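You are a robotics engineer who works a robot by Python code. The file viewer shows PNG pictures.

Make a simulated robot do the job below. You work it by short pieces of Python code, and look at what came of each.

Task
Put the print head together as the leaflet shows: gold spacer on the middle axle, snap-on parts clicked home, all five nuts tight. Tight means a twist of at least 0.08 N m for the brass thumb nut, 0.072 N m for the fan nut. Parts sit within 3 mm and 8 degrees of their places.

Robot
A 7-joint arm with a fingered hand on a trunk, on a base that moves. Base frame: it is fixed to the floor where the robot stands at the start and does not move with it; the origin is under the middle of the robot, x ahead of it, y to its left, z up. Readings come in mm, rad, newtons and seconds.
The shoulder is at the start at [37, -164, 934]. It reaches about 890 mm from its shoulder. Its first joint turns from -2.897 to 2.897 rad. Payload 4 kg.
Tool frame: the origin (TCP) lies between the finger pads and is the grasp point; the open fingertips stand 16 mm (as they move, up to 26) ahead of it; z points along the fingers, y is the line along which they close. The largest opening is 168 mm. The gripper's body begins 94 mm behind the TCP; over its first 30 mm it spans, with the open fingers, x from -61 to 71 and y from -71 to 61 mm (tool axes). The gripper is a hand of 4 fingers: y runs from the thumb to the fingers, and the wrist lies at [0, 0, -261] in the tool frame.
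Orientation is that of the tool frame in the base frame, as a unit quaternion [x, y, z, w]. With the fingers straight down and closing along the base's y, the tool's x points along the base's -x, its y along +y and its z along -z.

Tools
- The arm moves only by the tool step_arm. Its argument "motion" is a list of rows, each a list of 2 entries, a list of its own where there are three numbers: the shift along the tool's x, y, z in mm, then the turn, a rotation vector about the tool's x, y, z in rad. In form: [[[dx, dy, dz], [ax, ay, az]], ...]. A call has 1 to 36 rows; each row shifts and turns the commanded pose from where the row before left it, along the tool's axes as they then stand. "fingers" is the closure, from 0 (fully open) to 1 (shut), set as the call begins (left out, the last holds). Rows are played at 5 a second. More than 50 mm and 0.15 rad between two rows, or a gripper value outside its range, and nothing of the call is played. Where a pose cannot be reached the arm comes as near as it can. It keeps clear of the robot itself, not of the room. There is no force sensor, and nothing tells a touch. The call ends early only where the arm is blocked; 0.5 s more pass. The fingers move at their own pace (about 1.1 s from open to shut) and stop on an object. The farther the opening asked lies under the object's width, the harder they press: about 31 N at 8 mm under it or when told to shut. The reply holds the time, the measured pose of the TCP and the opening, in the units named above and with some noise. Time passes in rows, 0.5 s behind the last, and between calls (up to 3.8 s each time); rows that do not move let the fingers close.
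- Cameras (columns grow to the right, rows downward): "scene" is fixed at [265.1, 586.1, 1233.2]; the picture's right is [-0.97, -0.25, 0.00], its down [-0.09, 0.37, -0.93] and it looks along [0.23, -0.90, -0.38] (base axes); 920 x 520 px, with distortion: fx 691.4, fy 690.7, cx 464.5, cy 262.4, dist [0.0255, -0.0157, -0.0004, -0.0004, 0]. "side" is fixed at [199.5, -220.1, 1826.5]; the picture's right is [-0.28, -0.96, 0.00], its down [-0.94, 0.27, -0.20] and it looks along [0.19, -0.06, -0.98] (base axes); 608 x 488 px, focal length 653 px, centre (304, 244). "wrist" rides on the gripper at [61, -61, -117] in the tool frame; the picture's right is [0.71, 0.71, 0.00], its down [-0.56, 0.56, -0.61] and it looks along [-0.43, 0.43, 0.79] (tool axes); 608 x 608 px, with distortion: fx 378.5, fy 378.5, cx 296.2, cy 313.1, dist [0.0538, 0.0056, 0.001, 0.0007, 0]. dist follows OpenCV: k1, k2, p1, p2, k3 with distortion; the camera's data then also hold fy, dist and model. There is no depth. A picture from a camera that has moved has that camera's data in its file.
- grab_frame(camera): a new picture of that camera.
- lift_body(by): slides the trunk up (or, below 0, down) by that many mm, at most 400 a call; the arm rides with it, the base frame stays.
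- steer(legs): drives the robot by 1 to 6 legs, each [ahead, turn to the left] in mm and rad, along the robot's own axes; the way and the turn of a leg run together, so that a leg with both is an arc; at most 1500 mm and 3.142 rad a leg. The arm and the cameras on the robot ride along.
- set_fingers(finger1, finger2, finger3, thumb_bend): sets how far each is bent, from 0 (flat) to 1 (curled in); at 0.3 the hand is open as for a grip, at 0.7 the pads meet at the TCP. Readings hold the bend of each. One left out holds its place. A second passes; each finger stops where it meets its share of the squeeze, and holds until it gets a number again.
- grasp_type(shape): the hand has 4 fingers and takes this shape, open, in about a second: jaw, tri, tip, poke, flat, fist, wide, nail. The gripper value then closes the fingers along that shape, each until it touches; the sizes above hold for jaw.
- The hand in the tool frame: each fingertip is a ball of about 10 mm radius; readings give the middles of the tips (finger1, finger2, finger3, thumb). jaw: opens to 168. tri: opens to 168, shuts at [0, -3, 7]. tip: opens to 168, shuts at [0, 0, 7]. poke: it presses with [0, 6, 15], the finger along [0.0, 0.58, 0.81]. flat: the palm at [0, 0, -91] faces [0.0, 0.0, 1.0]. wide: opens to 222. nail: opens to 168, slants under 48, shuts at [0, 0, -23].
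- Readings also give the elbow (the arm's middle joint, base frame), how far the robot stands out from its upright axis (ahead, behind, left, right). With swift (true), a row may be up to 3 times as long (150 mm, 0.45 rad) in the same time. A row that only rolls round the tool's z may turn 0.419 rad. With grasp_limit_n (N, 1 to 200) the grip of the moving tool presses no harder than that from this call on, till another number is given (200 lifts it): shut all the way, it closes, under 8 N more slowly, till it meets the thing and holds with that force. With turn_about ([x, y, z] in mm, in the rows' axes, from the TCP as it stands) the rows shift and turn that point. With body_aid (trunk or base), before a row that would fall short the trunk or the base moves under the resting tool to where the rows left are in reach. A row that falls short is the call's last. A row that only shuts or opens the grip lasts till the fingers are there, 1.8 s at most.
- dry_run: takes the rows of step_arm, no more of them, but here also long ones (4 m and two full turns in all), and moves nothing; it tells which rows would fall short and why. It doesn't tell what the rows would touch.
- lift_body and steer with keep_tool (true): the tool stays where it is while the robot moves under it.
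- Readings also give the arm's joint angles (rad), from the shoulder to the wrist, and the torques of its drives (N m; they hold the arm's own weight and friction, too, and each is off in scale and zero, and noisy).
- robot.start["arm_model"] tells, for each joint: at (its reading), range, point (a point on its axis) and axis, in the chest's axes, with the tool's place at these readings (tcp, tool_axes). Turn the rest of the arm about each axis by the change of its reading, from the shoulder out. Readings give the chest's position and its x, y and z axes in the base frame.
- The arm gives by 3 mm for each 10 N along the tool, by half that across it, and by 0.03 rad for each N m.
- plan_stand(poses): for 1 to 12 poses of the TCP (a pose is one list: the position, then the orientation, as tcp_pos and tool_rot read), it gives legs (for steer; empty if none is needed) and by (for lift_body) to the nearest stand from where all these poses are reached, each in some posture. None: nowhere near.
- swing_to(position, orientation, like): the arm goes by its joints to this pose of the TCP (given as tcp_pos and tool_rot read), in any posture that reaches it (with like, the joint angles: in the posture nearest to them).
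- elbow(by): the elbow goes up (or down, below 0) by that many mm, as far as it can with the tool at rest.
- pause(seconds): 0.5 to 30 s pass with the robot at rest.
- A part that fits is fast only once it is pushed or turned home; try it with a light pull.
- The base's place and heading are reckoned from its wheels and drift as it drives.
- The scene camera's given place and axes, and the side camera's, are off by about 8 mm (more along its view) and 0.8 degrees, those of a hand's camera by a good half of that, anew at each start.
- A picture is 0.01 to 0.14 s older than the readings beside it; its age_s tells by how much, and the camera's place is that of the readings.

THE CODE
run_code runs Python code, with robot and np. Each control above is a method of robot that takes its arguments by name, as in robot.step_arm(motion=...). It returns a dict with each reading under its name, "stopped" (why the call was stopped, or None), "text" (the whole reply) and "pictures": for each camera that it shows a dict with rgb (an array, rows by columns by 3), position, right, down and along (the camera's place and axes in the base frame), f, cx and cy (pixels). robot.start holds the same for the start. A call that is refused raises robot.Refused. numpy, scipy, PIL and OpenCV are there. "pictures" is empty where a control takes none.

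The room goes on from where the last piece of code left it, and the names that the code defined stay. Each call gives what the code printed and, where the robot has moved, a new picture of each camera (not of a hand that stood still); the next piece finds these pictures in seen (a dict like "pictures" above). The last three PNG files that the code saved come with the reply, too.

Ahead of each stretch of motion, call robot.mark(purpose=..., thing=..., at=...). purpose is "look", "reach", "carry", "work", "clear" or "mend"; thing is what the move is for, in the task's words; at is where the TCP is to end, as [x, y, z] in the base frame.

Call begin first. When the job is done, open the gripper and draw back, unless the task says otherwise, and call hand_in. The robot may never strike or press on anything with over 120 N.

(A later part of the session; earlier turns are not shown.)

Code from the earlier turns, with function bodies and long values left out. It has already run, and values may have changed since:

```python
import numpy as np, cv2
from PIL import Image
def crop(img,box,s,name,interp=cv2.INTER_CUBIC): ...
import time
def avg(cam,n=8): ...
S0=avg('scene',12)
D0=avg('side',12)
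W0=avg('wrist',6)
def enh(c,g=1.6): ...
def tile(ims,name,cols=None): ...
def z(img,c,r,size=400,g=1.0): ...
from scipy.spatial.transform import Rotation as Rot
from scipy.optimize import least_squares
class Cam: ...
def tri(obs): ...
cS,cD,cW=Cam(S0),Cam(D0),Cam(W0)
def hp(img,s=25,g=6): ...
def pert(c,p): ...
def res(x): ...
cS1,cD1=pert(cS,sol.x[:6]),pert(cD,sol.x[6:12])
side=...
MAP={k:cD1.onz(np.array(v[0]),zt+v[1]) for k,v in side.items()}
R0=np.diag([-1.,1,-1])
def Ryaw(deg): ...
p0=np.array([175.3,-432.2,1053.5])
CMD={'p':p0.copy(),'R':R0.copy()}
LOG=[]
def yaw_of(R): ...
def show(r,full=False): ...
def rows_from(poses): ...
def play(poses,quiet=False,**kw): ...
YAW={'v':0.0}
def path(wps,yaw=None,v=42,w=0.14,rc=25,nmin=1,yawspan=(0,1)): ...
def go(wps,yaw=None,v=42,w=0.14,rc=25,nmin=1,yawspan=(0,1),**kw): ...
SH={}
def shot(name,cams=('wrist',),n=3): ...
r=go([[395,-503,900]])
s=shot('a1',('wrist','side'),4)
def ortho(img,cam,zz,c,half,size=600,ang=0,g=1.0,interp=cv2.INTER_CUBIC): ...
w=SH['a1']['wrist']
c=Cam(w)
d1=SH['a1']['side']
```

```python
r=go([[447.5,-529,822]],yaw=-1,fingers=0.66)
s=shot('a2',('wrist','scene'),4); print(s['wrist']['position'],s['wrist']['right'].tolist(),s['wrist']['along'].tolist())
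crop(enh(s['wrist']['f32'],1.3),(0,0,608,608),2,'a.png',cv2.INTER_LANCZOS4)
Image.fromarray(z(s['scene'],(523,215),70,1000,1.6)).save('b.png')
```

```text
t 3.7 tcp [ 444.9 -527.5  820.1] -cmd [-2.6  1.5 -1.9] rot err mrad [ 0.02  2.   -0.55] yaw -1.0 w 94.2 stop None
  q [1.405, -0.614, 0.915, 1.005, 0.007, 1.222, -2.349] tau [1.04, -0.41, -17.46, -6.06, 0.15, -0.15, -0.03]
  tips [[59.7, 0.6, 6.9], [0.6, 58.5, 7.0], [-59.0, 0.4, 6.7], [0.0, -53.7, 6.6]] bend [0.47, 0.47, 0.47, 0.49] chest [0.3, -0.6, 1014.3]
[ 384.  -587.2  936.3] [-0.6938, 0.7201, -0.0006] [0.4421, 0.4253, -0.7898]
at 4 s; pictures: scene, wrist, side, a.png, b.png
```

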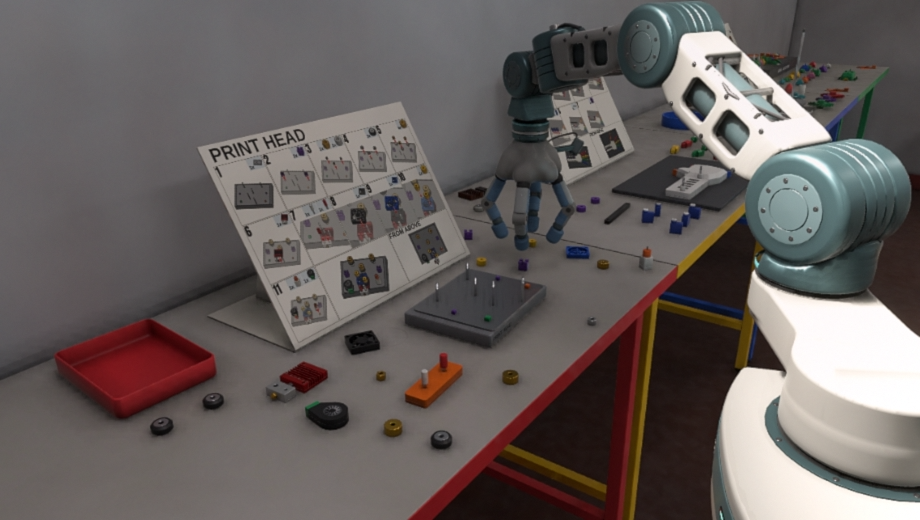

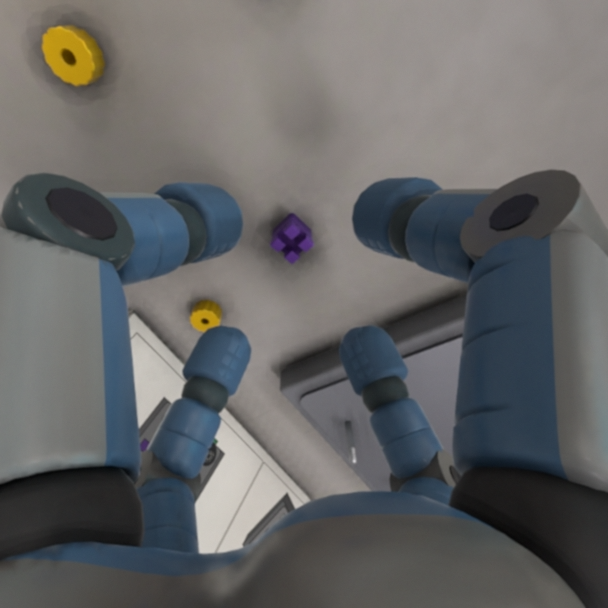

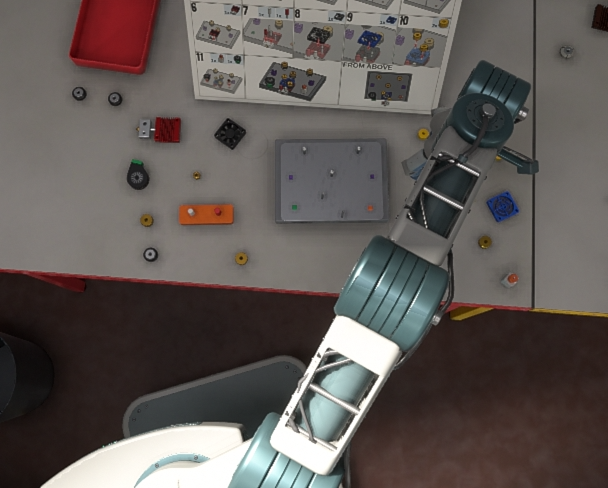

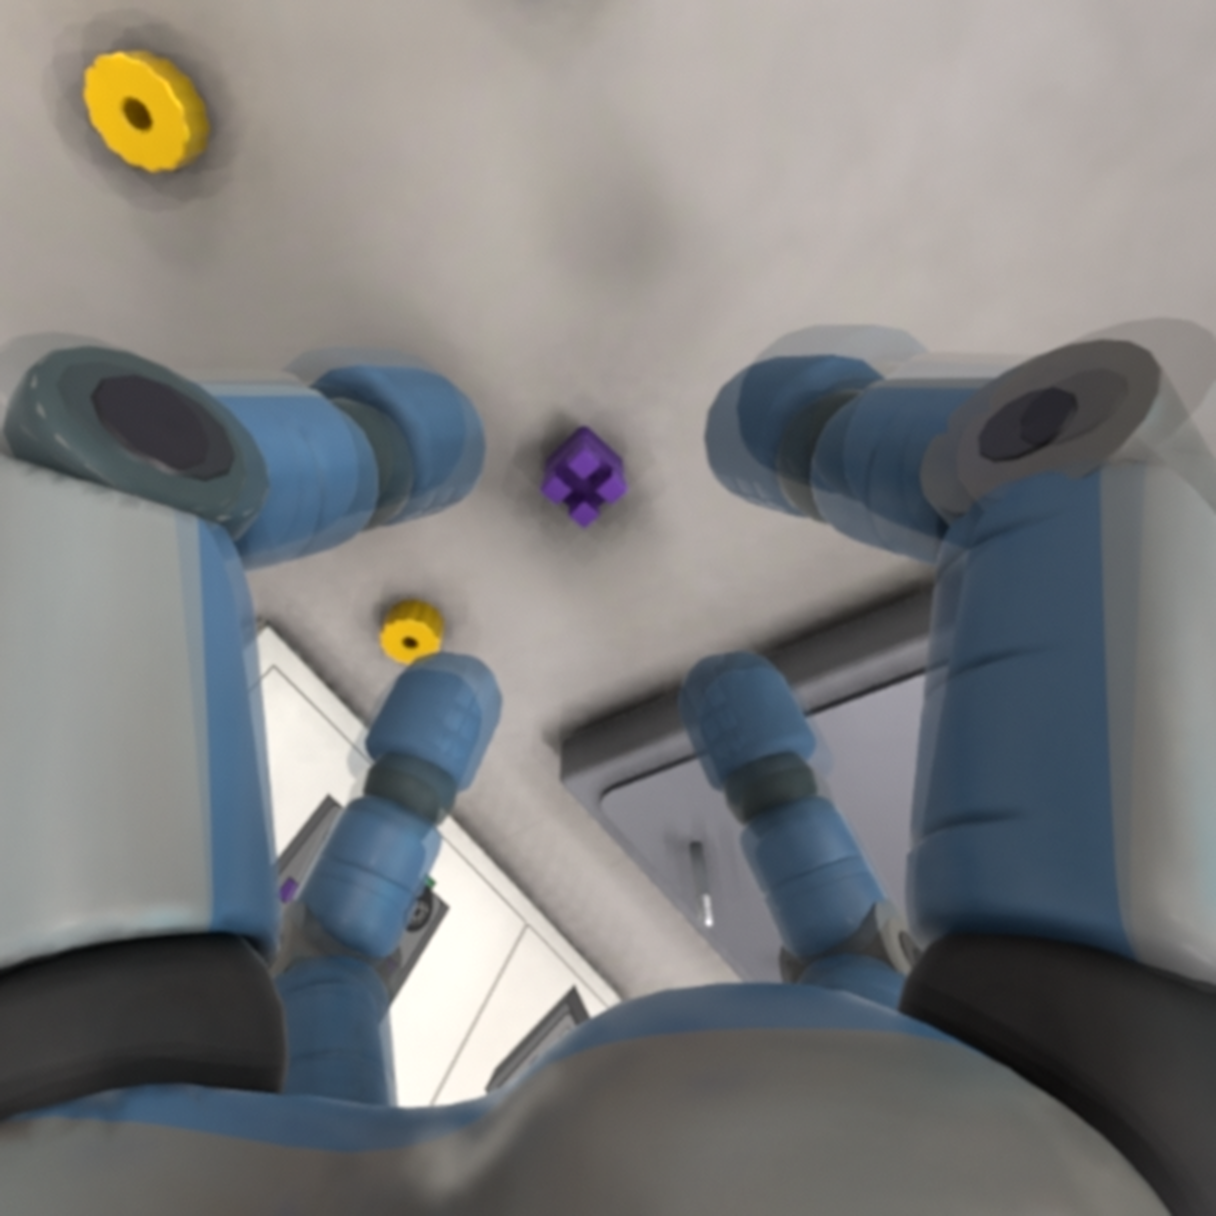

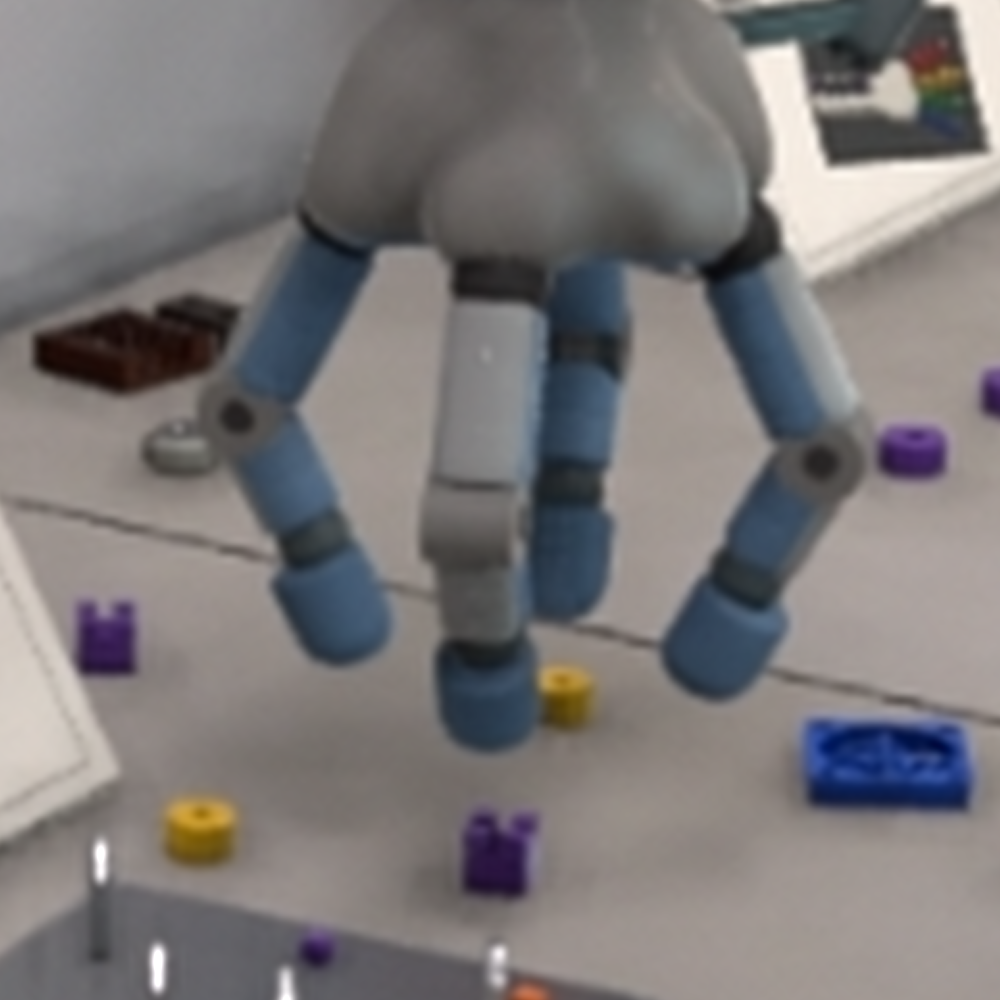

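```python
s=shot('a2',('wrist','scene'),4); print(s['wrist']['position'],s['wrist']['right'].tolist(),s['wrist']['along'].tolist())
print(seen['wrist']['position'],seen['wrist']['along'].tolist())
print(robot.grab_frame(camera='wrist')['taken'])
w1=SH['a1']['wrist']; w2=s['wrist']
tile([z(w1,(301,327),12,400,1.4),z(w1,(364.5,305.5),12,400,1.4),z(w1,(365.7,415.5),12,400,1.4),z(w1,(271,372),20,400,1.4),z(w1,(336,387),20,400,1.4),z(w1,(384,388),22,400,1.4),z(w1,(407,352),22,400,1.4),z(w2,(351,442),26,400,1.4),
 z(w2,(292,238),32,400,1.6),z(w2,(205,316),24,400,1.3),z(w2,(73,55),40,400,1.3),z(w1,(154,270),20,400,1.3)],'a.png',4)
```

```text
[ 384.  -587.2  936.3] [-0.6938, 0.7201, -0.0006] [0.4421, 0.4253, -0.7898]
[ 384.  -587.2  936.3] [0.4421, 0.4253, -0.7898]
at 4 s; pictures: a.png
```

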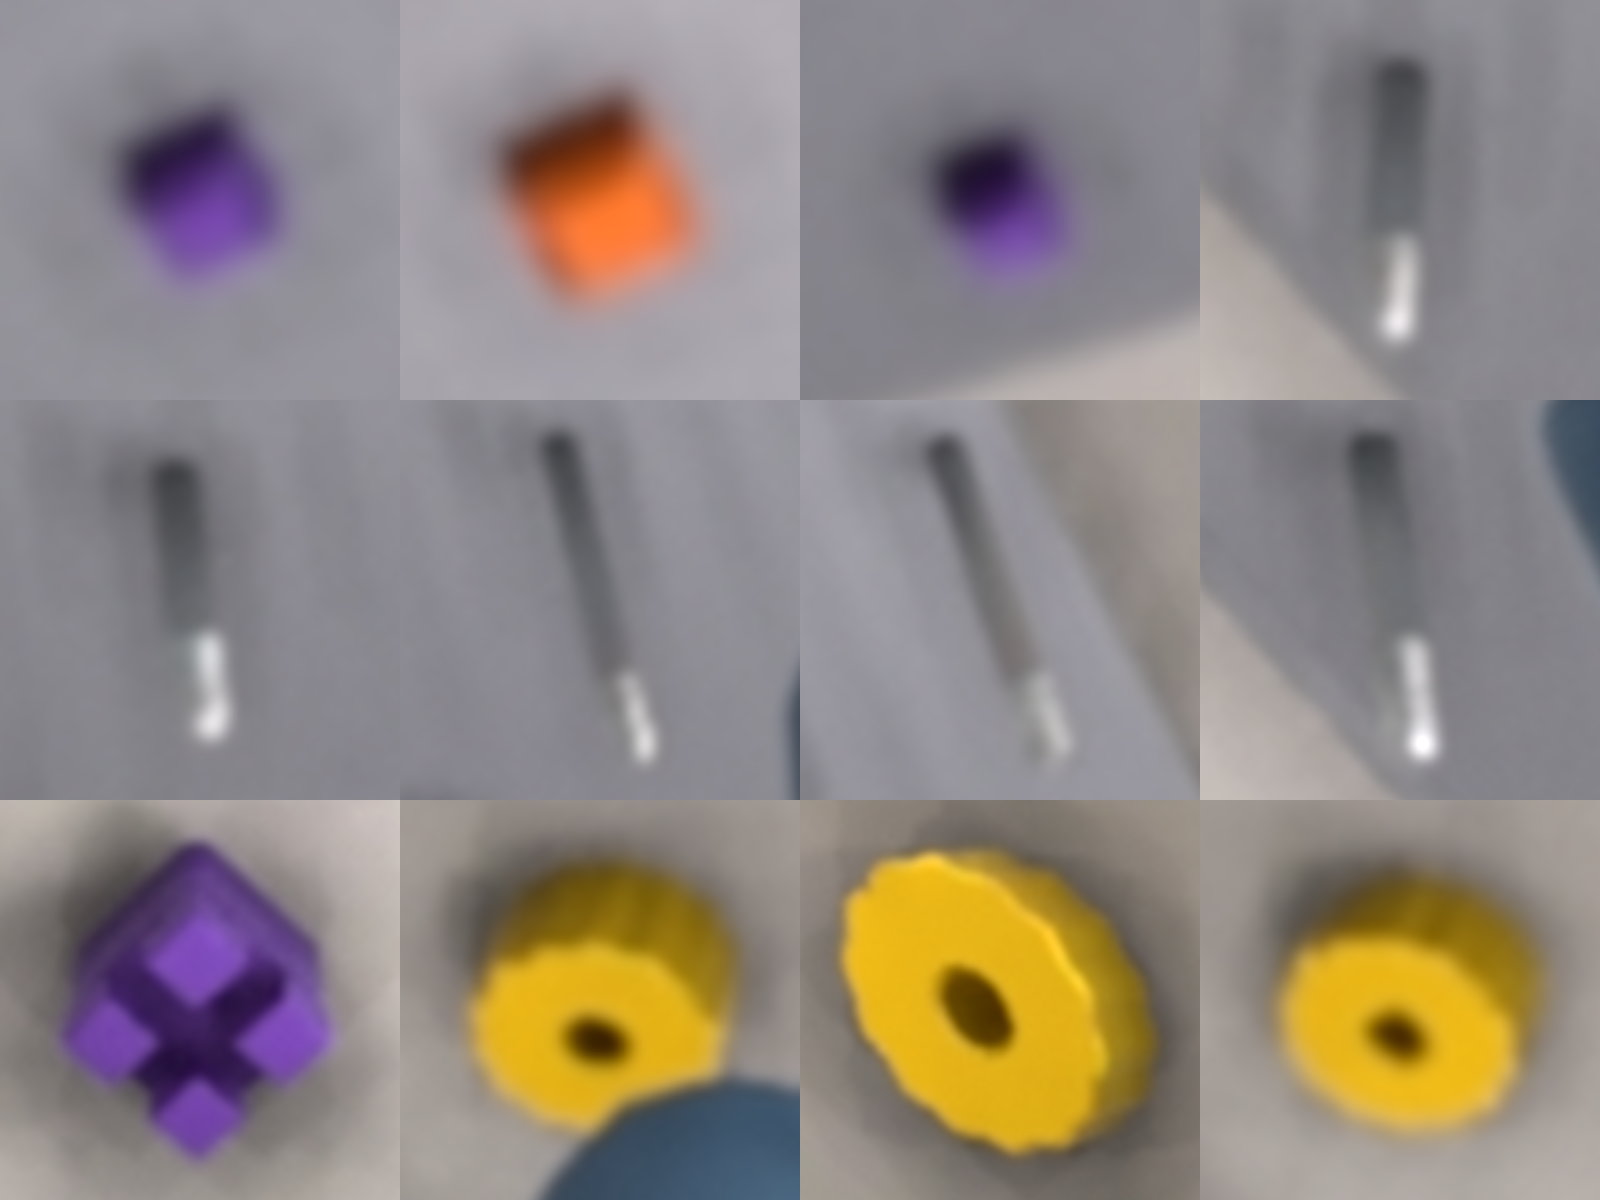

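```python
lib=r'''
from scipy.ndimage import map_coordinates, gaussian_filter
from scipy.optimize import minimize
def rz(deg): return Rot.from_euler('z',deg,degrees=True).as_matrix()
def prism(poly,z0,z1,tag,nside=None,holes=()):
    return dict(poly=np.array(poly,float),z0=z0,z1=z1,tag=tag,nside=nside,holes=holes)
def circ(c,r,n=36,ph=0):
    a=np.arange(n)*2*np.pi/n+np.radians(ph); return np.stack([c[0]+r*np.cos(a),c[1]+r*np.sin(a)],1)
def rect(c,a,b): return np.array([[c[0]-a,c[1]-b],[c[0]+a,c[1]-b],[c[0]+a,c[1]+b],[c[0]-a,c[1]+b]],float)
def faces(prims,pos,R,cam):
    """visible faces, back to front: (label, Nx3 world)"""
    out=[]; cl=(cam.t-pos)@R
    order=sorted(prims,key=lambda p:(p['z1'] if cl[2]>p['z1'] else -p['z0'],-np.linalg.norm(p['poly'].mean(0)-cl[:2])))
    for p in order:
        P=p['poly']; n=len(P)
        for i in range(n):
            a,b=P[i],P[(i+1)%n]; nr=np.array([b[1]-a[1],a[0]-b[0]])
            if nr@(cl[:2]-a)>0 and p['z1']>p['z0']:
                if p['nside']:
                    d=cl[:2]-a; an=np.arctan2(nr[0]*d[1]-nr[1]*d[0],nr@d); k=int((np.sin(an)*.4999+.5)*p['nside'])
                else: k=i
                out.append((p['tag']+'s%d'%k,np.array([[*a,p['z0']],[*b,p['z0']],[*b,p['z1']],[*a,p['z1']]])@R.T+pos))
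        out.append((p['tag']+'t',np.c_[P,np.full(n,p['z1'])]@R.T+pos))
        for j,h in enumerate(p['holes']): out.append((p['tag']+'h%d'%j,np.c_[h,np.full(len(h),p['z1'])]@R.T+pos))
    return out
def masks(F,cam,box,ss=8):
    x0,y0,x1,y1=box; lab=np.zeros(((y1-y0)*ss,(x1-x0)*ss),np.uint8); names={}
    for l,X in F:
        k=names.setdefault(l,len(names)+1)
        uv=(cam.proj(X)-[x0,y0]+.5)*ss-.5
        cv2.fillPoly(lab,[np.round(uv*16).astype(np.int32)],k,cv2.LINE_8,4)
    return lab,names
def fit(im,cam,prims,pos,R,free='uv',sig=1.0,pad=4,occ=None,make=None,x0=None,search=0,ao=True,grad=True):
    """fit flat-coloured faces to the picture. free='uv': 2D shift. make(x)->(prims,pos,R): fit those parameters."""
    img=im['f32'] if isinstance(im,dict) else im; pos=np.array(pos,float)
    F=faces(prims,pos,R,cam); uv=cam.proj(np.vstack([f[1] for f in F])); m=pad+search
    box=[int(np.floor(uv[:,0].min()-m)),int(np.floor(uv[:,1].min()-m)),int(np.ceil(uv[:,0].max()+m+1)),int(np.ceil(uv[:,1].max()+m+1))]
    box=[max(box[0],0),max(box[1],0),min(box[2],img.shape[1]),min(box[3],img.shape[0])]
    x0_,y0_,x1_,y1_=box; I=img[y0_:y1_,x0_:x1_].astype(float); h,w=I.shape[:2]
    if h<5 or w<5: return None
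    ss=8 if h*w<4000 else 4
    yy,xx=np.mgrid[:h,:w]; gx=(xx-w/2)/w; gy=(yy-h/2)/h
    def basis(F,cm):
        lab,names=masks(F,cm,box,ss); B=[]; tot=np.zeros((h,w),np.float32)
        for l,k in names.items():
            M=cv2.resize((lab==k).astype(np.float32),(w,h),interpolation=cv2.INTER_AREA)
            if M.sum()<1e-3: continue
            M=cv2.GaussianBlur(M,(0,0),sig); tot+=M; B.append(M)
            if grad and M.sum()>25:
                B+=[M*(gx-(M*gx).sum()/M.sum()),M*(gy-(M*gy).sum()/M.sum())]
        bg=1-tot; B+=[bg,bg*gx,bg*gy]
        if ao:
            g=cv2.GaussianBlur(tot,(0,0),2.5)*bg; B+=[g,g*gx,g*gy]
        return np.stack(B,-1).reshape(h*w,-1),tot
    _,tot=basis(F,cam)
    W=(cv2.dilate((tot>.3).astype(np.uint8),cv2.getStructuringElement(cv2.MORPH_ELLIPSE,(2*m+1,2*m+1)))>0).astype(float)
    if occ is not None: W*=~occ[y0_:y1_,x0_:x1_]
    if (W*tot).sum()<0.25*tot.sum(): return None
    Wv=W.reshape(-1,1); Y=I.reshape(-1,3); keep={}
    def resid(F,cm):
        B,_=basis(F,cm); A=B*Wv; co=np.linalg.solve(A.T@A+1e-3*np.eye(A.shape[1]),A.T@(Y*Wv)); keep['syn']=(B@co).reshape(h,w,3)
        return ((B@co-Y)*Wv).ravel()
    def sh(d):
        c=cam.copy(); c.cx=cam.cx+d[0]; c.cy=cam.cy+d[1]; return c
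    if make is None:
        f=lambda d:resid(F,sh(d)); x=np.zeros(2); st=np.full(2,.25)
        if search:
            g=np.arange(-search,search+.1,1.5); x=min(([a,b] for a in g for b in g),key=lambda d:(f(d)**2).sum()); x=np.array(x)
    else:
        def f(x):
            pr,p,Rr=make(x); return resid(faces(pr,np.array(p,float),Rr,cam),cam)
        x=np.array(x0[0],float); st=np.array(x0[1],float)
    r=f(x)
    for it in range(14):
        J=np.stack([(f(x+st[i]*np.eye(len(x))[i])-f(x-st[i]*np.eye(len(x))[i]))/(2*st[i]) for i in range(len(x))],1)
        s0=max(2.0,2.5*np.sqrt((r**2).sum()/(3*W.sum()))); wt=1/(1+(r/s0)**2)
        Hs=J.T@(J*wt[:,None]); d=-np.linalg.solve(Hs+np.diag(1e-3/st**2),J.T@(r*wt)); d=d/max(1,np.abs(d/st).max()/5)
        x=x+d; r=f(x)
        if np.abs(d/st).max()<.06: break
    rms=np.sqrt((r**2).sum()/(3*W.sum()))
    o=dict(x=x,rms=rms,cov=np.linalg.inv(Hs+np.diag(1e-6/st**2))*rms**2*20,box=box,I=I,syn=keep['syn'],W=W)
    if make is None: o['uv']=cam.proj(pos)+x; o['F']=[sh(x).proj(q[1]) for q in F]; o['lab']=[q[0] for q in F]
    else:
        pr,p,Rr=make(x); FF=faces(pr,np.array(p,float),Rr,cam); o['F']=[cam.proj(q[1]) for q in FF]; o['lab']=[q[0] for q in FF]
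    return o
def fitview(o,size=260,g=1.5,txt=''):
    if o is None: return np.zeros((2*size,size,3),np.uint8)
    h,w=o['I'].shape[:2]; s=size/max(h,w); T=np.zeros((2*size,size,3),np.uint8)
    A=enh(cv2.resize(o['I'],None,fx=s,fy=s,interpolation=cv2.INTER_CUBIC),g); B=enh(cv2.resize(o['syn']*(.3+.7*o['W'][...,None]),None,fx=s,fy=s,interpolation=cv2.INTER_CUBIC),g)
    A=np.ascontiguousarray(A)
    for l,q in zip(o['lab'],o['F']):
        if l[-1]=='t' or 'h' in l[-2:]: cv2.polylines(A,[np.round(((q-o['box'][:2]+.5)*s-.5)*16).astype(np.int32)],True,(0,255,0),1,cv2.LINE_AA,4)
    T[:A.shape[0],:A.shape[1]]=A[:size,:size]; T[size:size+B.shape[0],:B.shape[1]]=B[:size,:size]
    cv2.putText(T,txt+' %.1f'%o['rms'],(3,size+14),0,.5,(255,255,0),1)
    return T
def m_peg(a,h): return [prism(rect((0,0),a,a),0,h,'p')]
def m_cyl(r,h,rh=0,ns=5): return [prism(circ((0,0),r),0,h,'c',ns,[circ((0,0),rh)] if rh else ())]
def m_clip(a=8,h1=13,h2=18,pw=5.5):
    k=a-pw/2
    return [prism(rect((0,0),a,a),0,h1,'b')]+[prism(rect((i*k,j*k),pw/2,pw/2),h1,h2,'p%d%d'%(i,j)) for i in(-1,1) for j in(-1,1)]
def blue(im,grow=3):
    f=cv2.GaussianBlur(im['f32'],(0,0),1.0); R,G,B=f[...,0],f[...,1],f[...,2]
    m=((B-R)>0.22*B+2)&(G>R+3)&(G>0.55*B)
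    return cv2.dilate(m.astype(np.uint8),cv2.getStructuringElement(cv2.MORPH_ELLIPSE,(2*grow+1,2*grow+1)))>0
'''
open('lib1.py','w').write(lib); exec(lib)
c0,c1,c2=Cam(W0),Cam(w1),Cam(w2)
print('yn1 top',tri([(c1,(153.8,273.6)),(c2,(204.7,321))]))
print('clip top',tri([(c1,(213.3,211.3)),(c2,(291.9,243.2))]))
print('axR base',tri([(c1,(271,360)),(c2,(348,423))]))
print('purpR',tri([(c1,(301,326.7)),(c0,(142.5,311.5))]),'orange',tri([(c1,(364.5,305.3)),(c0,(177.5,298.5))]))
t=time.time()
Xc=tri([(c1,(213.3,211.3)),(c2,(291.9,243.2))])[0]
o=fit(w2,c2,m_clip(),Xc-[0,0,18],rz(-1),make=lambda x:(m_clip(x[3],x[4],x[5],x[6]),[x[0],x[1],Xc[2]-x[5]],rz(x[2])),x0=([Xc[0],Xc[1],-1,8,13,18,5.5],[.15,.15,1,.1,.3,.3,.15]))
print(o['x'],o['rms'],time.time()-t)
Xy=c2.onz(np.array([70,57.]),Xc[2]-8)
o2=fit(w2,c2,m_cyl(9,10,2),Xy-[0,0,10],rz(0),make=lambda x:(m_cyl(x[2],x[3],x[4]),[x[0],x[1],Xy[2]-x[3]],rz(0)),x0=([Xy[0],Xy[1],9,10,2],[.15,.15,.1,.3,.1]))
print(o2['x'],o2['rms'])
tile([fitview(o,400),fitview(o2,400)],'a.png')
```

```text
yn1 top (array([ 517.99, -530.43,  768.6 ]), array([-0.12,  0.12,  0.09, -0.09]))
clip top (array([ 447.7 , -528.65,  768.23]), array([-0.55,  1.44,  0.37, -1.04]))
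axR base (array([ 515.71, -411.7 ,  778.35]), array([-0.15,  0.17,  0.12, -0.13]))
purpR (array([ 471.24, -419.23,  776.  ]), array([ 0.05, -0.59, -0.08,  0.93])) orange (array([ 420.8 , -399.76,  776.44]), array([ 0.01, -0.29, -0.02,  0.47]))
[ 448.9  -528.     -0.45    7.56   17.78   33.07    5.67] 4.875198290116756 2.980551242828369
[ 454.16 -638.77    8.64    9.58    2.38] 4.971310132599714
at 4 s; pictures: a.png
```

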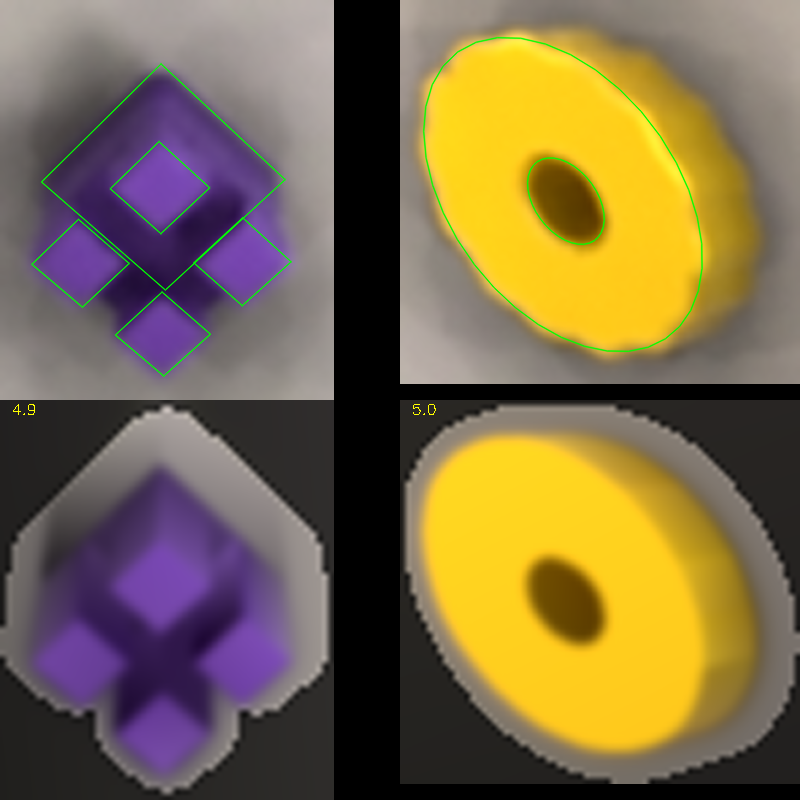

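```python
PA=-16.0
TYPES={'ppeg':(m_peg(3,5),5),'opeg':(m_peg(3.5,5),5),'ynut':(m_cyl(9,10,2.4),10),'bnut':(m_cyl(10,10,2.8),10),'wheel':([prism(circ((0,0),11.8),1.5,8.5,'c',3),prism(circ((0,0),7.5),10,10,'d',3,[circ((0,0),2.9)])],10),
 'clip':(m_clip(8,13,18,5.8),18),'gsp':(m_cyl(6.5,9,2.9,3),9),'gold':(m_cyl(6.5,9,2.9,3),9),
 'axle':([prism(circ((0,0),2.4,20),0,18,'c',1),prism(circ((0,0),2.4,20),18,30,'d',2)],30),'stud':([prism(circ((0,0),1.9,20),0,30,'c',1),prism(circ((0,0),1.9,20),30,42,'d',2)],42)}
OBJ={'purpL':['ppeg',PA],'purpR':['ppeg',PA],'green':['opeg',PA],'orange':['opeg',PA],'yn1':['ynut',0],'yn2':['ynut',0],'bn1':['bnut',0],'bn2':['bnut',0],'bn3':['bnut',0],'wh1':['wheel',0],'wh2':['wheel',0],'wh3':['wheel',0],'clipA':['clip',-1],'clipB':['clip',-55],'gsp':['gsp',0],'gold':['gold',0]}
guess={('start','scene'):{'purpL':(453.7,311.3),'purpR':(497.6,277.6),'green':(487.6,317.6),'orange':(527,285.2),'yn1':(481,259.3),'yn2':(531.5,240.6),'bn1':(510.5,374),'bn2':(393,424),'bn3':(603,262),'wh1':(161.5,423),'wh2':(213,397.7),'wh3':(441.5,436),'clipA':(523.3,259.7),'clipB':(468,230.3),'gsp':(591.5,319),'gold':(381,373.3)},
('start','side'):{'purpL':(290.7,177),'purpR':(372,176.6),'green':(294.5,207.3),'orange':(370.3,208),**{k:side[k][0] for k in ['yn1','yn2','bn1','bn2','bn3','wh1','wh2','wh3','clipA','clipB','gsp','gold']}},
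('start','wrist'):{'purpL':(207,373.8),'purpR':(142,312),'green':(233,359.5),'orange':(177,299),'gsp':(262,262),'bn1':(310.5,367.5),'bn2':(319,432),'wh3':(346.3,420.5),'wh2':(240,478.5),'wh1':(252,493),'gold':(259,420.5)},
('a1','wrist'):{'purpL':(366,417),'purpR':(301.7,328.3),'orange':(365.2,307),'yn1':(153.8,273.6),'clipA':(213.3,211.3),'gold':(404,472)},
('a2','wrist'):{'yn1':(204.7,321),'clipA':(291.9,243.2),'yn2':(68,57)}}
CAM0={'scene':cS,'side':cD}
OBS={}; views=[]
for (sn,cn),g in guess.items():
    im=SH[sn][cn]; cam=Cam(im); occ=blue(im) if cn=='wrist' else None
    for k,uv in g.items():
        ty,ang=OBJ[k]; pr,h=TYPES[ty]; zt_=(778 if 'peg' in ty else 752+h)
        X=cam.onz(np.array(uv,float),zt_)
        o=fit(im,cam,pr,X-[0,0,h],rz(ang),sig=1.0 if cn=='wrist' else 0.6,occ=occ,pad=3,ao=False)
        if o is None: continue
        OBS[(sn,cn,k)]=cam.proj(X)+o['x']; views.append(fitview(o,130,1.5,cn[:2]+k))
tile(views,'a.png',13)
```

```text
at 4 s; pictures: a.png
```

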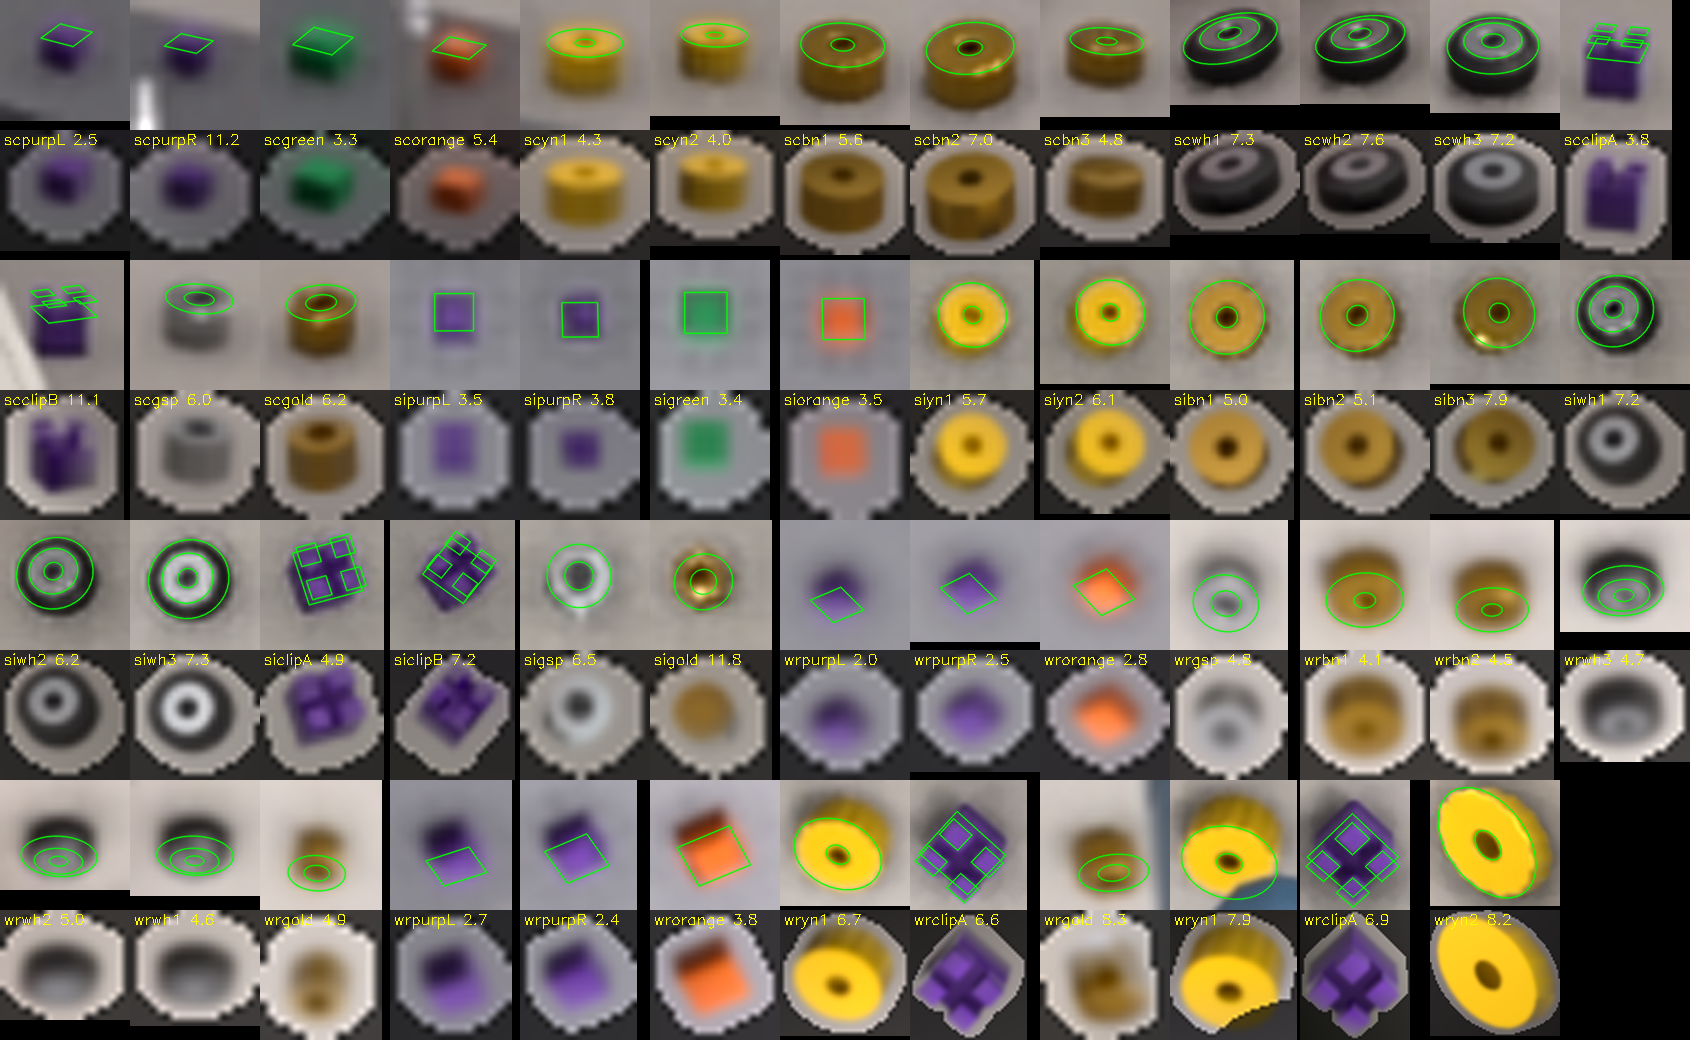

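```python
lib=r'''
HP={'ppeg':(5,.7),'opeg':(5,.7),'ynut':(10,.5),'bnut':(10,.5),'wheel':(10.2,.5),'clip':(18,1.5),'gsp':(9,1),'gold':(9,1),'axle':(30,3),'stud':(42,3)}
ONPLATE={'ppeg','opeg','axle','stud'}
def heye(c,h,d=None):
    R=c.R@Rot.from_rotvec(h[:3]).as_matrix(); t=c.t+c.R@h[3:]
    if d is not None: R=Rot.from_rotvec(d[:3]).as_matrix()@R; t=t+d[3:]
    return c.copy(R=R,t=t)
BA={'he':np.zeros(6),'scene':np.zeros(6),'side':np.zeros(6),'zt':752.,'zp':774.,'h':{k:v[0] for k,v in HP.items()},'xy':{},'d':{},'P':{}}
SIG={}
def camof(sn,cn='wrist',own=True):
    if cn!='wrist': return pert(CAM0[cn],BA[cn])
    return heye(Cam(SH[sn]['wrist']),BA['he'],BA['d'].get(sn) if own else None)
def base(k):
    return np.r_[BA['xy'][k],BA['zp'] if OBJ[k][0] in ONPLATE else BA['zt']]
def top(k): return base(k)+[0,0,BA['h'][OBJ[k][0]]]
def bundle(st=0.6,sr=0.001,verbose=True):
    """OBS[(shot,cam,key)]=uv; key: object (its top centre), object+'@h' (point on its axis h above its base), '#name' (free point)"""
    shots=sorted({k[0] for k in OBS if k[1]=='wrist'}); objs=sorted({k[2].split('@')[0] for k in OBS if k[2][0]!='#'}); free=sorted({k[2] for k in OBS if k[2][0]=='#'}); tys=list(HP)
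    for k in objs+free:
        if k not in BA['xy'] and k not in BA['P']:
            ob=[(camof(a,b),uv) for (a,b,c),uv in OBS.items() if c.split('@')[0]==k]
            if k[0]=='#': BA['P'][k]=tri(ob)[0]
            else: BA['xy'][k]=ob[-1][0].onz(np.array(ob[-1][1]),(BA['zp'] if OBJ[k][0] in ONPLATE else BA['zt'])+BA['h'].get(OBJ[k][0],HP[OBJ[k][0]][0]))[:2]
    x0=np.concatenate([BA['he'],BA['scene'],BA['side'],[BA['zt'],BA['zp']],[BA['h'].get(t,HP[t][0]) for t in tys]]+[BA['xy'][k] for k in objs]+[BA['d'].get(s,np.zeros(6)) for s in shots]+[BA['P'][k] for k in free])
    raw={s:Cam(SH[s]['wrist']) for s in shots}; keys=list(OBS); grp={}
    for k in keys: grp.setdefault(k[:2],[]).append(k)
    def unpack(x):
        BA['he'],BA['scene'],BA['side']=x[:6],x[6:12],x[12:18]; BA['zt'],BA['zp']=x[18:20]; i=20
        BA['h']=dict(zip(tys,x[i:i+len(tys)])); i+=len(tys)
        for k in objs: BA['xy'][k]=x[i:i+2]; i+=2
        for s in shots: BA['d'][s]=x[i:i+6]; i+=6
        for k in free: BA['P'][k]=x[i:i+3]; i+=3
    def pt(k):
        if k[0]=='#': return BA['P'][k]
        if '@' in k: a,b=k.split('@'); return base(a)+[0,0,float(b)]
        return top(k)
    errs={}
    def res(x):
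        unpack(x.copy()); r=[]
        for (s,c),ks in grp.items():
            cam=heye(raw[s],BA['he'],BA['d'][s]) if c=='wrist' else pert(CAM0[c],BA[c])
            E=cam.proj(np.array([pt(k[2]) for k in ks]))-np.array([OBS[k] for k in ks])
            for k,e in zip(ks,E):
                sg=SIG.get(k,0.3); e2=sg@e if isinstance(sg,np.ndarray) else e/sg
                errs[k]=(e,np.linalg.norm(e2)); r.append(e2*(1+e2@e2/9)**-.25)
        r+=[BA['he']/[.005,.005,.005,3,3,3],BA['scene']/[.009,.009,.009,6,6,6],BA['side']/[.009,.009,.009,6,6,8],[(BA['h'][t]-HP[t][0])/HP[t][1] for t in tys]]
        r+=[BA['d'][s]/[sr,sr,sr,st,st,st] for s in shots]
        r+=[f() for f in EXTRA]
        return np.concatenate(r)
    so=least_squares(res,x0,x_scale='jac',max_nfev=25); res(so.x); C=np.linalg.inv(so.jac.T@so.jac); sd=np.sqrt(np.diag(C))
    if verbose:
        u=np.array([1e3]*3+[1]*3)
        print('cost %.1f n %d'%(so.cost,len(keys)),'he',BA['he']*u,'+-',sd[:6]*u); print('zt %.2f zp %.2f'%(BA['zt'],BA['zp']),sd[18:20],{k:round(float(v),1) for k,v in BA['h'].items()})
        print('worst',[(k,np.round(v[0],1).tolist()) for k,v in sorted(errs.items(),key=lambda a:-a[1][1])[:5] if v[1]>2.5])
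    BA['err']=errs; BA['sd']={k:sd[20+len(tys)+2*i:22+len(tys)+2*i] for i,k in enumerate(objs)}
EXTRA=[]
CAMOFF=np.array([61,-61,-117.])
def tcp_of(cam_raw):
    R=cam_raw.R@RTC.T; return cam_raw.t-R@CAMOFF,R
'''
open('lib2.py','w').write(lib); exec(lib)
RTC=R0.T@Rot.from_matrix(np.array([Cam(W0).R,Cam(w1).R,rz(1)@Cam(w2).R])).mean().as_matrix(); print(RTC.round(4).tolist())
OBS.pop(('a1','wrist','gold')); SIG[('start','side','gold')]=.6
OBS[('start','wrist','green')]=np.array([233.2,359.3]); SIG[('start','wrist','green')]=.6
for k in ['axL','axR','axM']: OBJ[k]=['axle',0]
for k in ['st1','st2']: OBJ[k]=['stud',0]
for k,uv in {('a1','wrist','axR@0'):(271,359.7),('a1','wrist','axM@0'):(333.6,375.8),('a1','wrist','st1@0'):(379.3,371.2),('a1','wrist','st2@0'):(400.8,335.6),('a2','wrist','axR@0'):(347.4,422.6),
 ('start','scene','axL@0'):(437.2,301.2),('start','scene','axM@0'):(475.4,295.7),('start','scene','axR@0'):(467.3,279.4),('start','scene','st1@0'):(492.9,305.2),('start','scene','st2@0'):(521.8,301.5),('a1','wrist','axL@0'):(317.5,414.5),
 ('start','scene','#leafR'):(469.7,254),('start','side','#leafR'):(435.8,113.8),('a1','wrist','#leafR'):(99,266.5),('a2','wrist','#leafR'):(133,312)}.items(): OBS[k]=np.array(uv); SIG[k]=0.7
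bundle()
print(BA['scene']*[57.3,57.3,57.3,1,1,1],BA['side']*[57.3,57.3,57.3,1,1,1],{k:v*[1e3,1e3,1e3,1,1,1] for k,v in BA['d'].items()})
for k in BA['xy']: print(k,BA['xy'][k],BA['sd'][k],(BA['xy'][k]-BA['xy']['axM'])@rz(PA-90)[:2,:2])
```

```text
[[0.7067, -0.5582, -0.4346], [0.7075, 0.5577, 0.4341], [0.0, -0.6143, 0.7891]]
cost 22.2 n 66 he [-9.82  4.58 -0.72  1.56  1.28  0.55] +- [1.73 2.44 2.41 2.65 2.64 2.58]
zt 749.70 zp 774.63 [2.85 2.82] {'ppeg': 5.0, 'opeg': 5.0, 'ynut': 10.4, 'bnut': 10.0, 'wheel': 10.1, 'clip': 17.1, 'gsp': 8.6, 'gold': 8.7, 'axle': 30.0, 'stud': 42.0}
worst []
[ 0.73 -0.09  0.25  3.61 -9.18 -2.38] [ 0.37  0.35  0.05 -1.84  0.51  1.46] {'a1': array([ 0.12, -0.06,  0.21,  0.41,  0.62, -0.01]), 'a2': array([-0.46,  0.14, -0.04, -0.24, -0.62, -0.2 ]), 'start': array([ 0.71, -0.26, -0.03, -0.19,  0.09,  0.23])}
axL [ 545.08 -314.78] [2.84 2.78] [-44.82  39.55]
axM [ 494.71 -346.96] [2.79 2.72] [0. 0.]
axR [ 520.78 -402.26] [2.79 2.66] [45.97 40.3 ]
bn1 [ 404.17 -165.31] [2.69 2.65] [-149.66 -137.11]
bn2 [512.06 -29.23] [2.84 2.84] [-310.21  -70.9 ]
bn3 [ 316.83 -563.64] [2.77 2.74] [ 257.31 -111.27]
clipA [ 450.73 -523.8 ] [2.75 2.63] [182.11   6.47]
clipB [ 580.52 -643.89] [3.02 2.92] [261.78 164.33]
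gold [ 564.93 -129.59] [2.84 2.77] [-228.31    7.58]
green [ 458.18 -273.38] [2.69 2.61] [-60.66 -55.4 ]
gsp [ 317.6  -345.46] [2.65 2.56] [  47.37 -170.67]
orange [ 422.27 -393.49] [2.67 2.57] [ 64.7  -56.81]
purpL [ 509.81 -281.48] [2.72 2.64] [-67.11  -3.53]
purpR [ 473.05 -412.52] [2.71 2.59] [68.99 -2.75]
st1 [ 461.2  -321.86] [2.75 2.72] [-14.9  -39.13]
st2 [ 421.74 -344.33] [2.72 2.68] [ 17.58 -70.87]
wh1 [767.41  31.03] [3.26 3.1 ] [-438.52  157.95]
wh2 [739.89 -27.19] [3.16 3.01] [-374.97  147.54]
wh3 [453.05 -21.84] [2.78 2.83] [-301.05 -129.66]
yn1 [ 526.52 -523.55] [2.84 2.66] [160.98  79.25]
yn2 [ 454.77 -635.51] [2.82 2.8 ] [288.38  41.14]
at 4 s; pictures: none, as the robot has not moved
```

```python
cT=Cam(W0).copy(R=RTC,t=CAMOFF)   # hand camera in the tool frame, as given
def sphere_outline(cam,C,r,n=60):
    d=C-cam.t; L=np.linalg.norm(d); d=d/L; a=np.cross(d,[0,0,1.]); a/=np.linalg.norm(a); b=np.cross(d,a); t=np.linspace(0,2*np.pi,n)
    return cam.proj(C-d*r*r/L+r*np.sqrt(1-r*r/L/L)*(np.cos(t)[:,None]*a+np.sin(t)[:,None]*b))
def zdraw(img,c,r,size,g,lines=(),pts=(),col=(0,255,0)):
    T=np.ascontiguousarray(z(img,c,r,size,g)); s=size/(2*r)
    for q in lines: cv2.polylines(T,[np.round(((np.array(q)-c)*s+size/2)*16).astype(np.int32)],False,col,1,cv2.LINE_AA,4)
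    for q in pts: cv2.drawMarker(T,tuple(np.round((np.array(q)-c)*s+size/2).astype(int).tolist()),(255,0,0),cv2.MARKER_CROSS,8,1)
    return T
DIRS=np.array([[1,0,0],[0,1,0],[-1,0,0],[0,-1,0.]])
cam=heye(cT,BA['he']); V=[]
for im,rr in ((w1,93.2),(w2,39)):
    for d in DIRS:
        C=d*rr+[0,0,7]; V.append(zdraw(im,cam.proj(C),55,400,1.6,[sphere_outline(cam,C,10)],[cam.proj(C)]))
tile(V,'a.png',4)
```

```text
at 4 s; pictures: a.png
```

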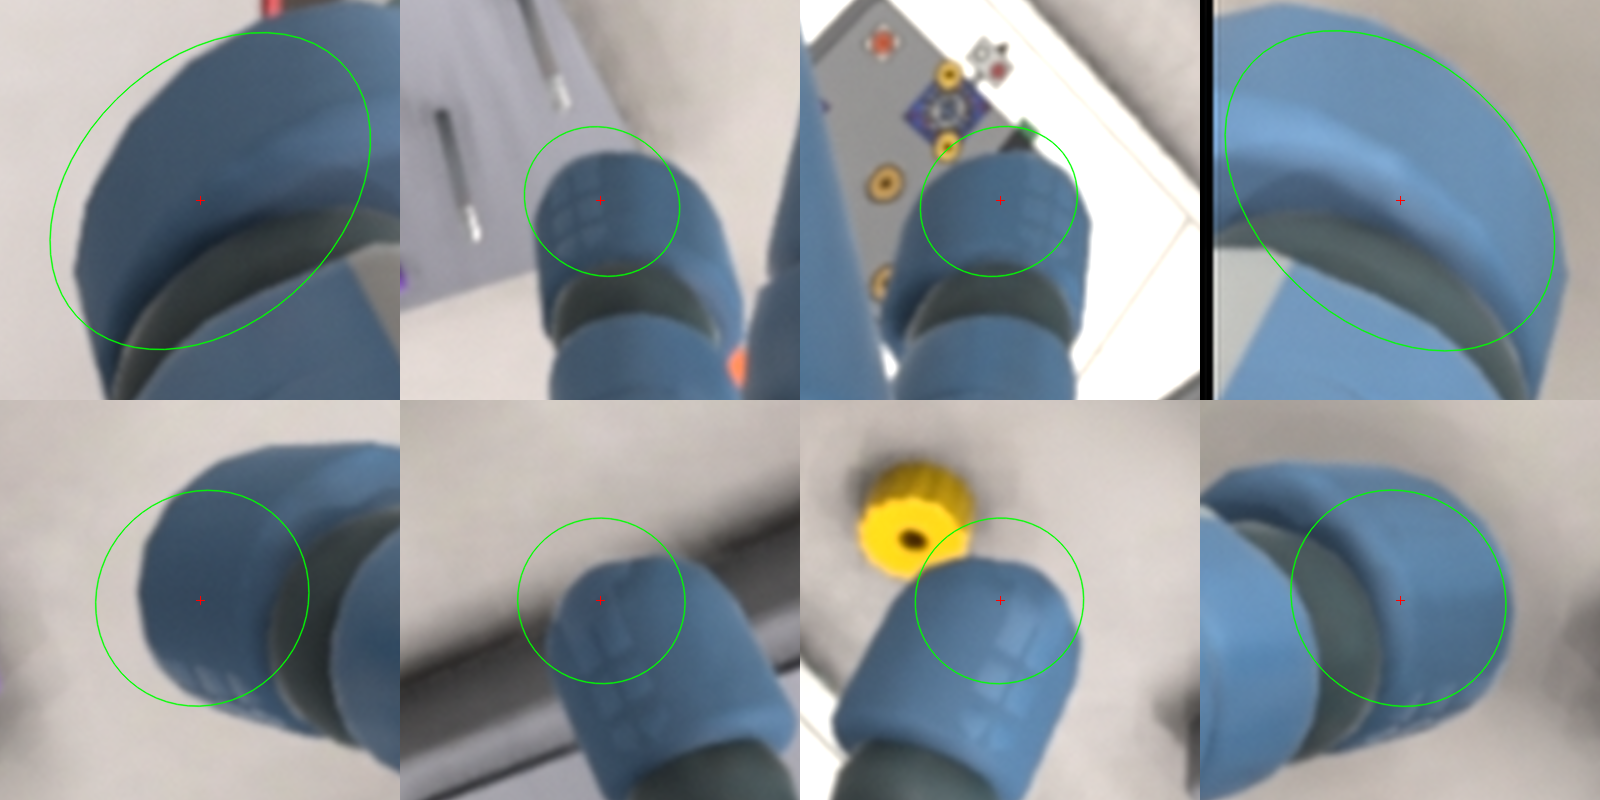

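```python
def tip_edges(im,cam,C,d,ang,R=10.5):
    """outline points of one fingertip cap, found along rays from inside"""
    f=im['f32']; ax=np.array([0,0,1.])*np.cos(ang)-d*np.sin(ang); c=cam.proj(C-ax*2); e=cam.proj(C+ax*8)-c; a0=np.arctan2(e[1],e[0])
    sc=cam.fx/((C-cam.t)@cam.R[:,2]); P=[]
    ch=cv2.GaussianBlur((f[...,2]-f[...,0])/(f.sum(2)+10),(0,0),.5)
    for a in a0+np.radians(np.arange(-95,96,5)):
        t=np.arange(3*sc,18*sc,.25); q=c+t[:,None]*[np.cos(a),np.sin(a)]
        if q.min()<3 or q.max()>604: 
            ok=(q.min(1)>3)&(q.max(1)<604); t=t[ok]; q=q[ok]
            if len(t)<30: continue
        v=map_coordinates(ch,[q[:,1],q[:,0]],order=1); ins=np.where(v>0.08)[0]
        if len(ins)==0: continue
        out=np.where((v<0.05)&(np.arange(len(v))>ins[0]))[0]
        if len(out)==0 or out[0]+16>=len(t) or out[0]<18: continue
        i=out[0]; col=np.stack([map_coordinates(f[...,k],[q[:,1],q[:,0]],order=1) for k in range(3)],1)
        A,B=col[i-18:i-12].mean(0),col[i+10:i+16].mean(0)
        if B.mean()<A.mean()+15: continue
        al=((col[i-12:i+10]-A)@(B-A))/((B-A)@(B-A)); j=np.argmax(al>.5)
        if j==0: continue
        P.append(c+(t[i-12+j-1]+.25*(.5-al[j-1])/(al[j]-al[j-1]))*np.array([np.cos(a),np.sin(a)]))
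    return np.array(P)
def tip_sdf(cam,uv,C,d,ang,R,rho,e):
    ax=np.array([0,0,1.])*np.cos(ang)-d*np.sin(ang); D=cam.ray(uv); t=(D@(C-cam.t))[:,None]+np.linspace(-25,15,161)
    X=cam.t+D[:,None,:]*t[...,None]-C; h=X@ax; r=np.linalg.norm(X-h[...,None]*ax,axis=-1)
    a=np.maximum(h-(e-rho),-14-h); b=r-(R-rho)
    return (np.hypot(np.maximum(a,0),np.maximum(b,0))+np.minimum(np.maximum(a,b),0)-rho).min(1)
cam=heye(cT,[*BA['he'][:3],0,0,0])
E={(i,j):tip_edges(im,cam,d*rr+[0,0,5],d,an) for i,(im,rr,an) in enumerate(((w1,93,-.15),(w2,40,.5))) for j,d in enumerate(DIRS)}
def rs(x):
    cam=heye(cT,x[:6]); r=[tip_sdf(cam,E[i,j],DIRS[j]*[93.3,x[9]][i]+[0,0,7],DIRS[j],x[10+i],*x[6:9])/.15 for (i,j) in E if len(E[i,j])]
    return np.concatenate(r+[(x[:3]-BA['he'][:3])/.002,x[3:6]/3])
so=least_squares(rs,np.r_[BA['he'][:3],0,0,0,10.5,8,8,40,-.15,.5],loss='soft_l1',x_scale='jac'); xf=so.x
print(so.cost,len(so.fun),xf[:6]*[1e3,1e3,1e3,1,1,1],'R,rho,e',xf[6:9],'r',xf[9],'angles',np.degrees(xf[10:])); print(np.sqrt(np.diag(np.linalg.inv(so.jac.T@so.jac))))
cam=heye(cT,xf[:6]); print(cam.t)
tile([zdraw((w1,w2)[i],cam.proj(DIRS[j]*[93.3,xf[9]][i]+[0,0,7]),60,300,1.6,[sphere_outline(cam,DIRS[j]*[93.3,xf[9]][i]+[0,0,7],9.5)],E[i,j]) for (i,j) in E],'a.png',4)
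print({k:np.round([np.mean(s_),np.std(s_)],2).tolist() for k in E for s_ in [tip_sdf(cam,E[k],DIRS[k[1]]*[93.3,xf[9]][k[0]]+[0,0,7],DIRS[k[1]],xf[10+k[0]],*xf[6:9])]})
```

```text
403.1597983105781 262 [-8.78  6.53  1.25 -0.4   2.07  3.45] R,rho,e [11.41 10.37  2.35] r 37.391381764700206 angles [-18.24  36.82]
[0.   0.   0.   0.15 0.68 0.3  0.08 0.3  1.29 0.76 0.02 0.04]
[  58.07  -58.63 -115.55]
{(0, 0): [0.05, 0.09], (0, 1): [-0.06, 0.12], (0, 2): [0.11, 0.26], (0, 3): [-0.12, 0.21], (1, 0): [-0.05, 0.33], (1, 1): [-0.1, 0.29], (1, 2): [-0.07, 0.24], (1, 3): [0.85, 0.8]}
at 4 s; pictures: a.png
```

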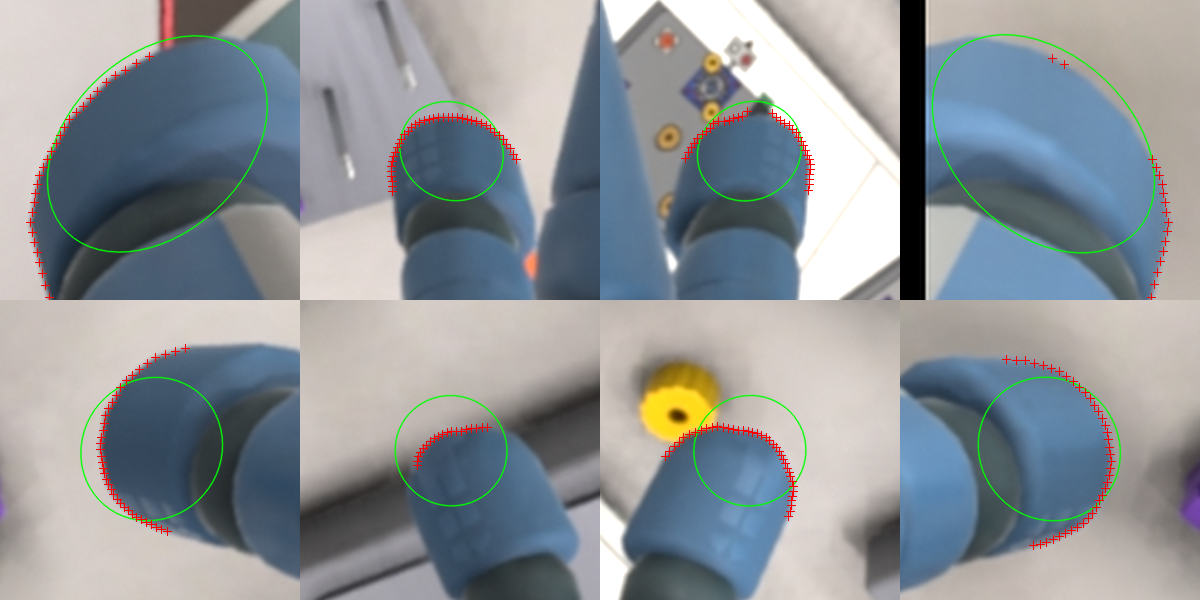

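```python
V=[]; cs=camof('start','scene')
for sn,rr in (('start',93.3),('a2',38.5)):
    pT,RT=tcp_of(Cam(SH[sn]['wrist'])); im=SH[sn]['scene']
    Cs=[pT+RT@(d*rr+[0,0,7]) for d in DIRS]
    V.append(zdraw(im,cs.proj(np.mean(Cs,0))+[0,-12],(95 if sn=='start' else 45),800,1.7,[sphere_outline(cs,C,9.5) for C in Cs],[cs.proj(C) for C in Cs]+[cs.proj(top('clipA'))]))
tile(V,'a.png')
```

```text
at 4 s; pictures: a.png
```

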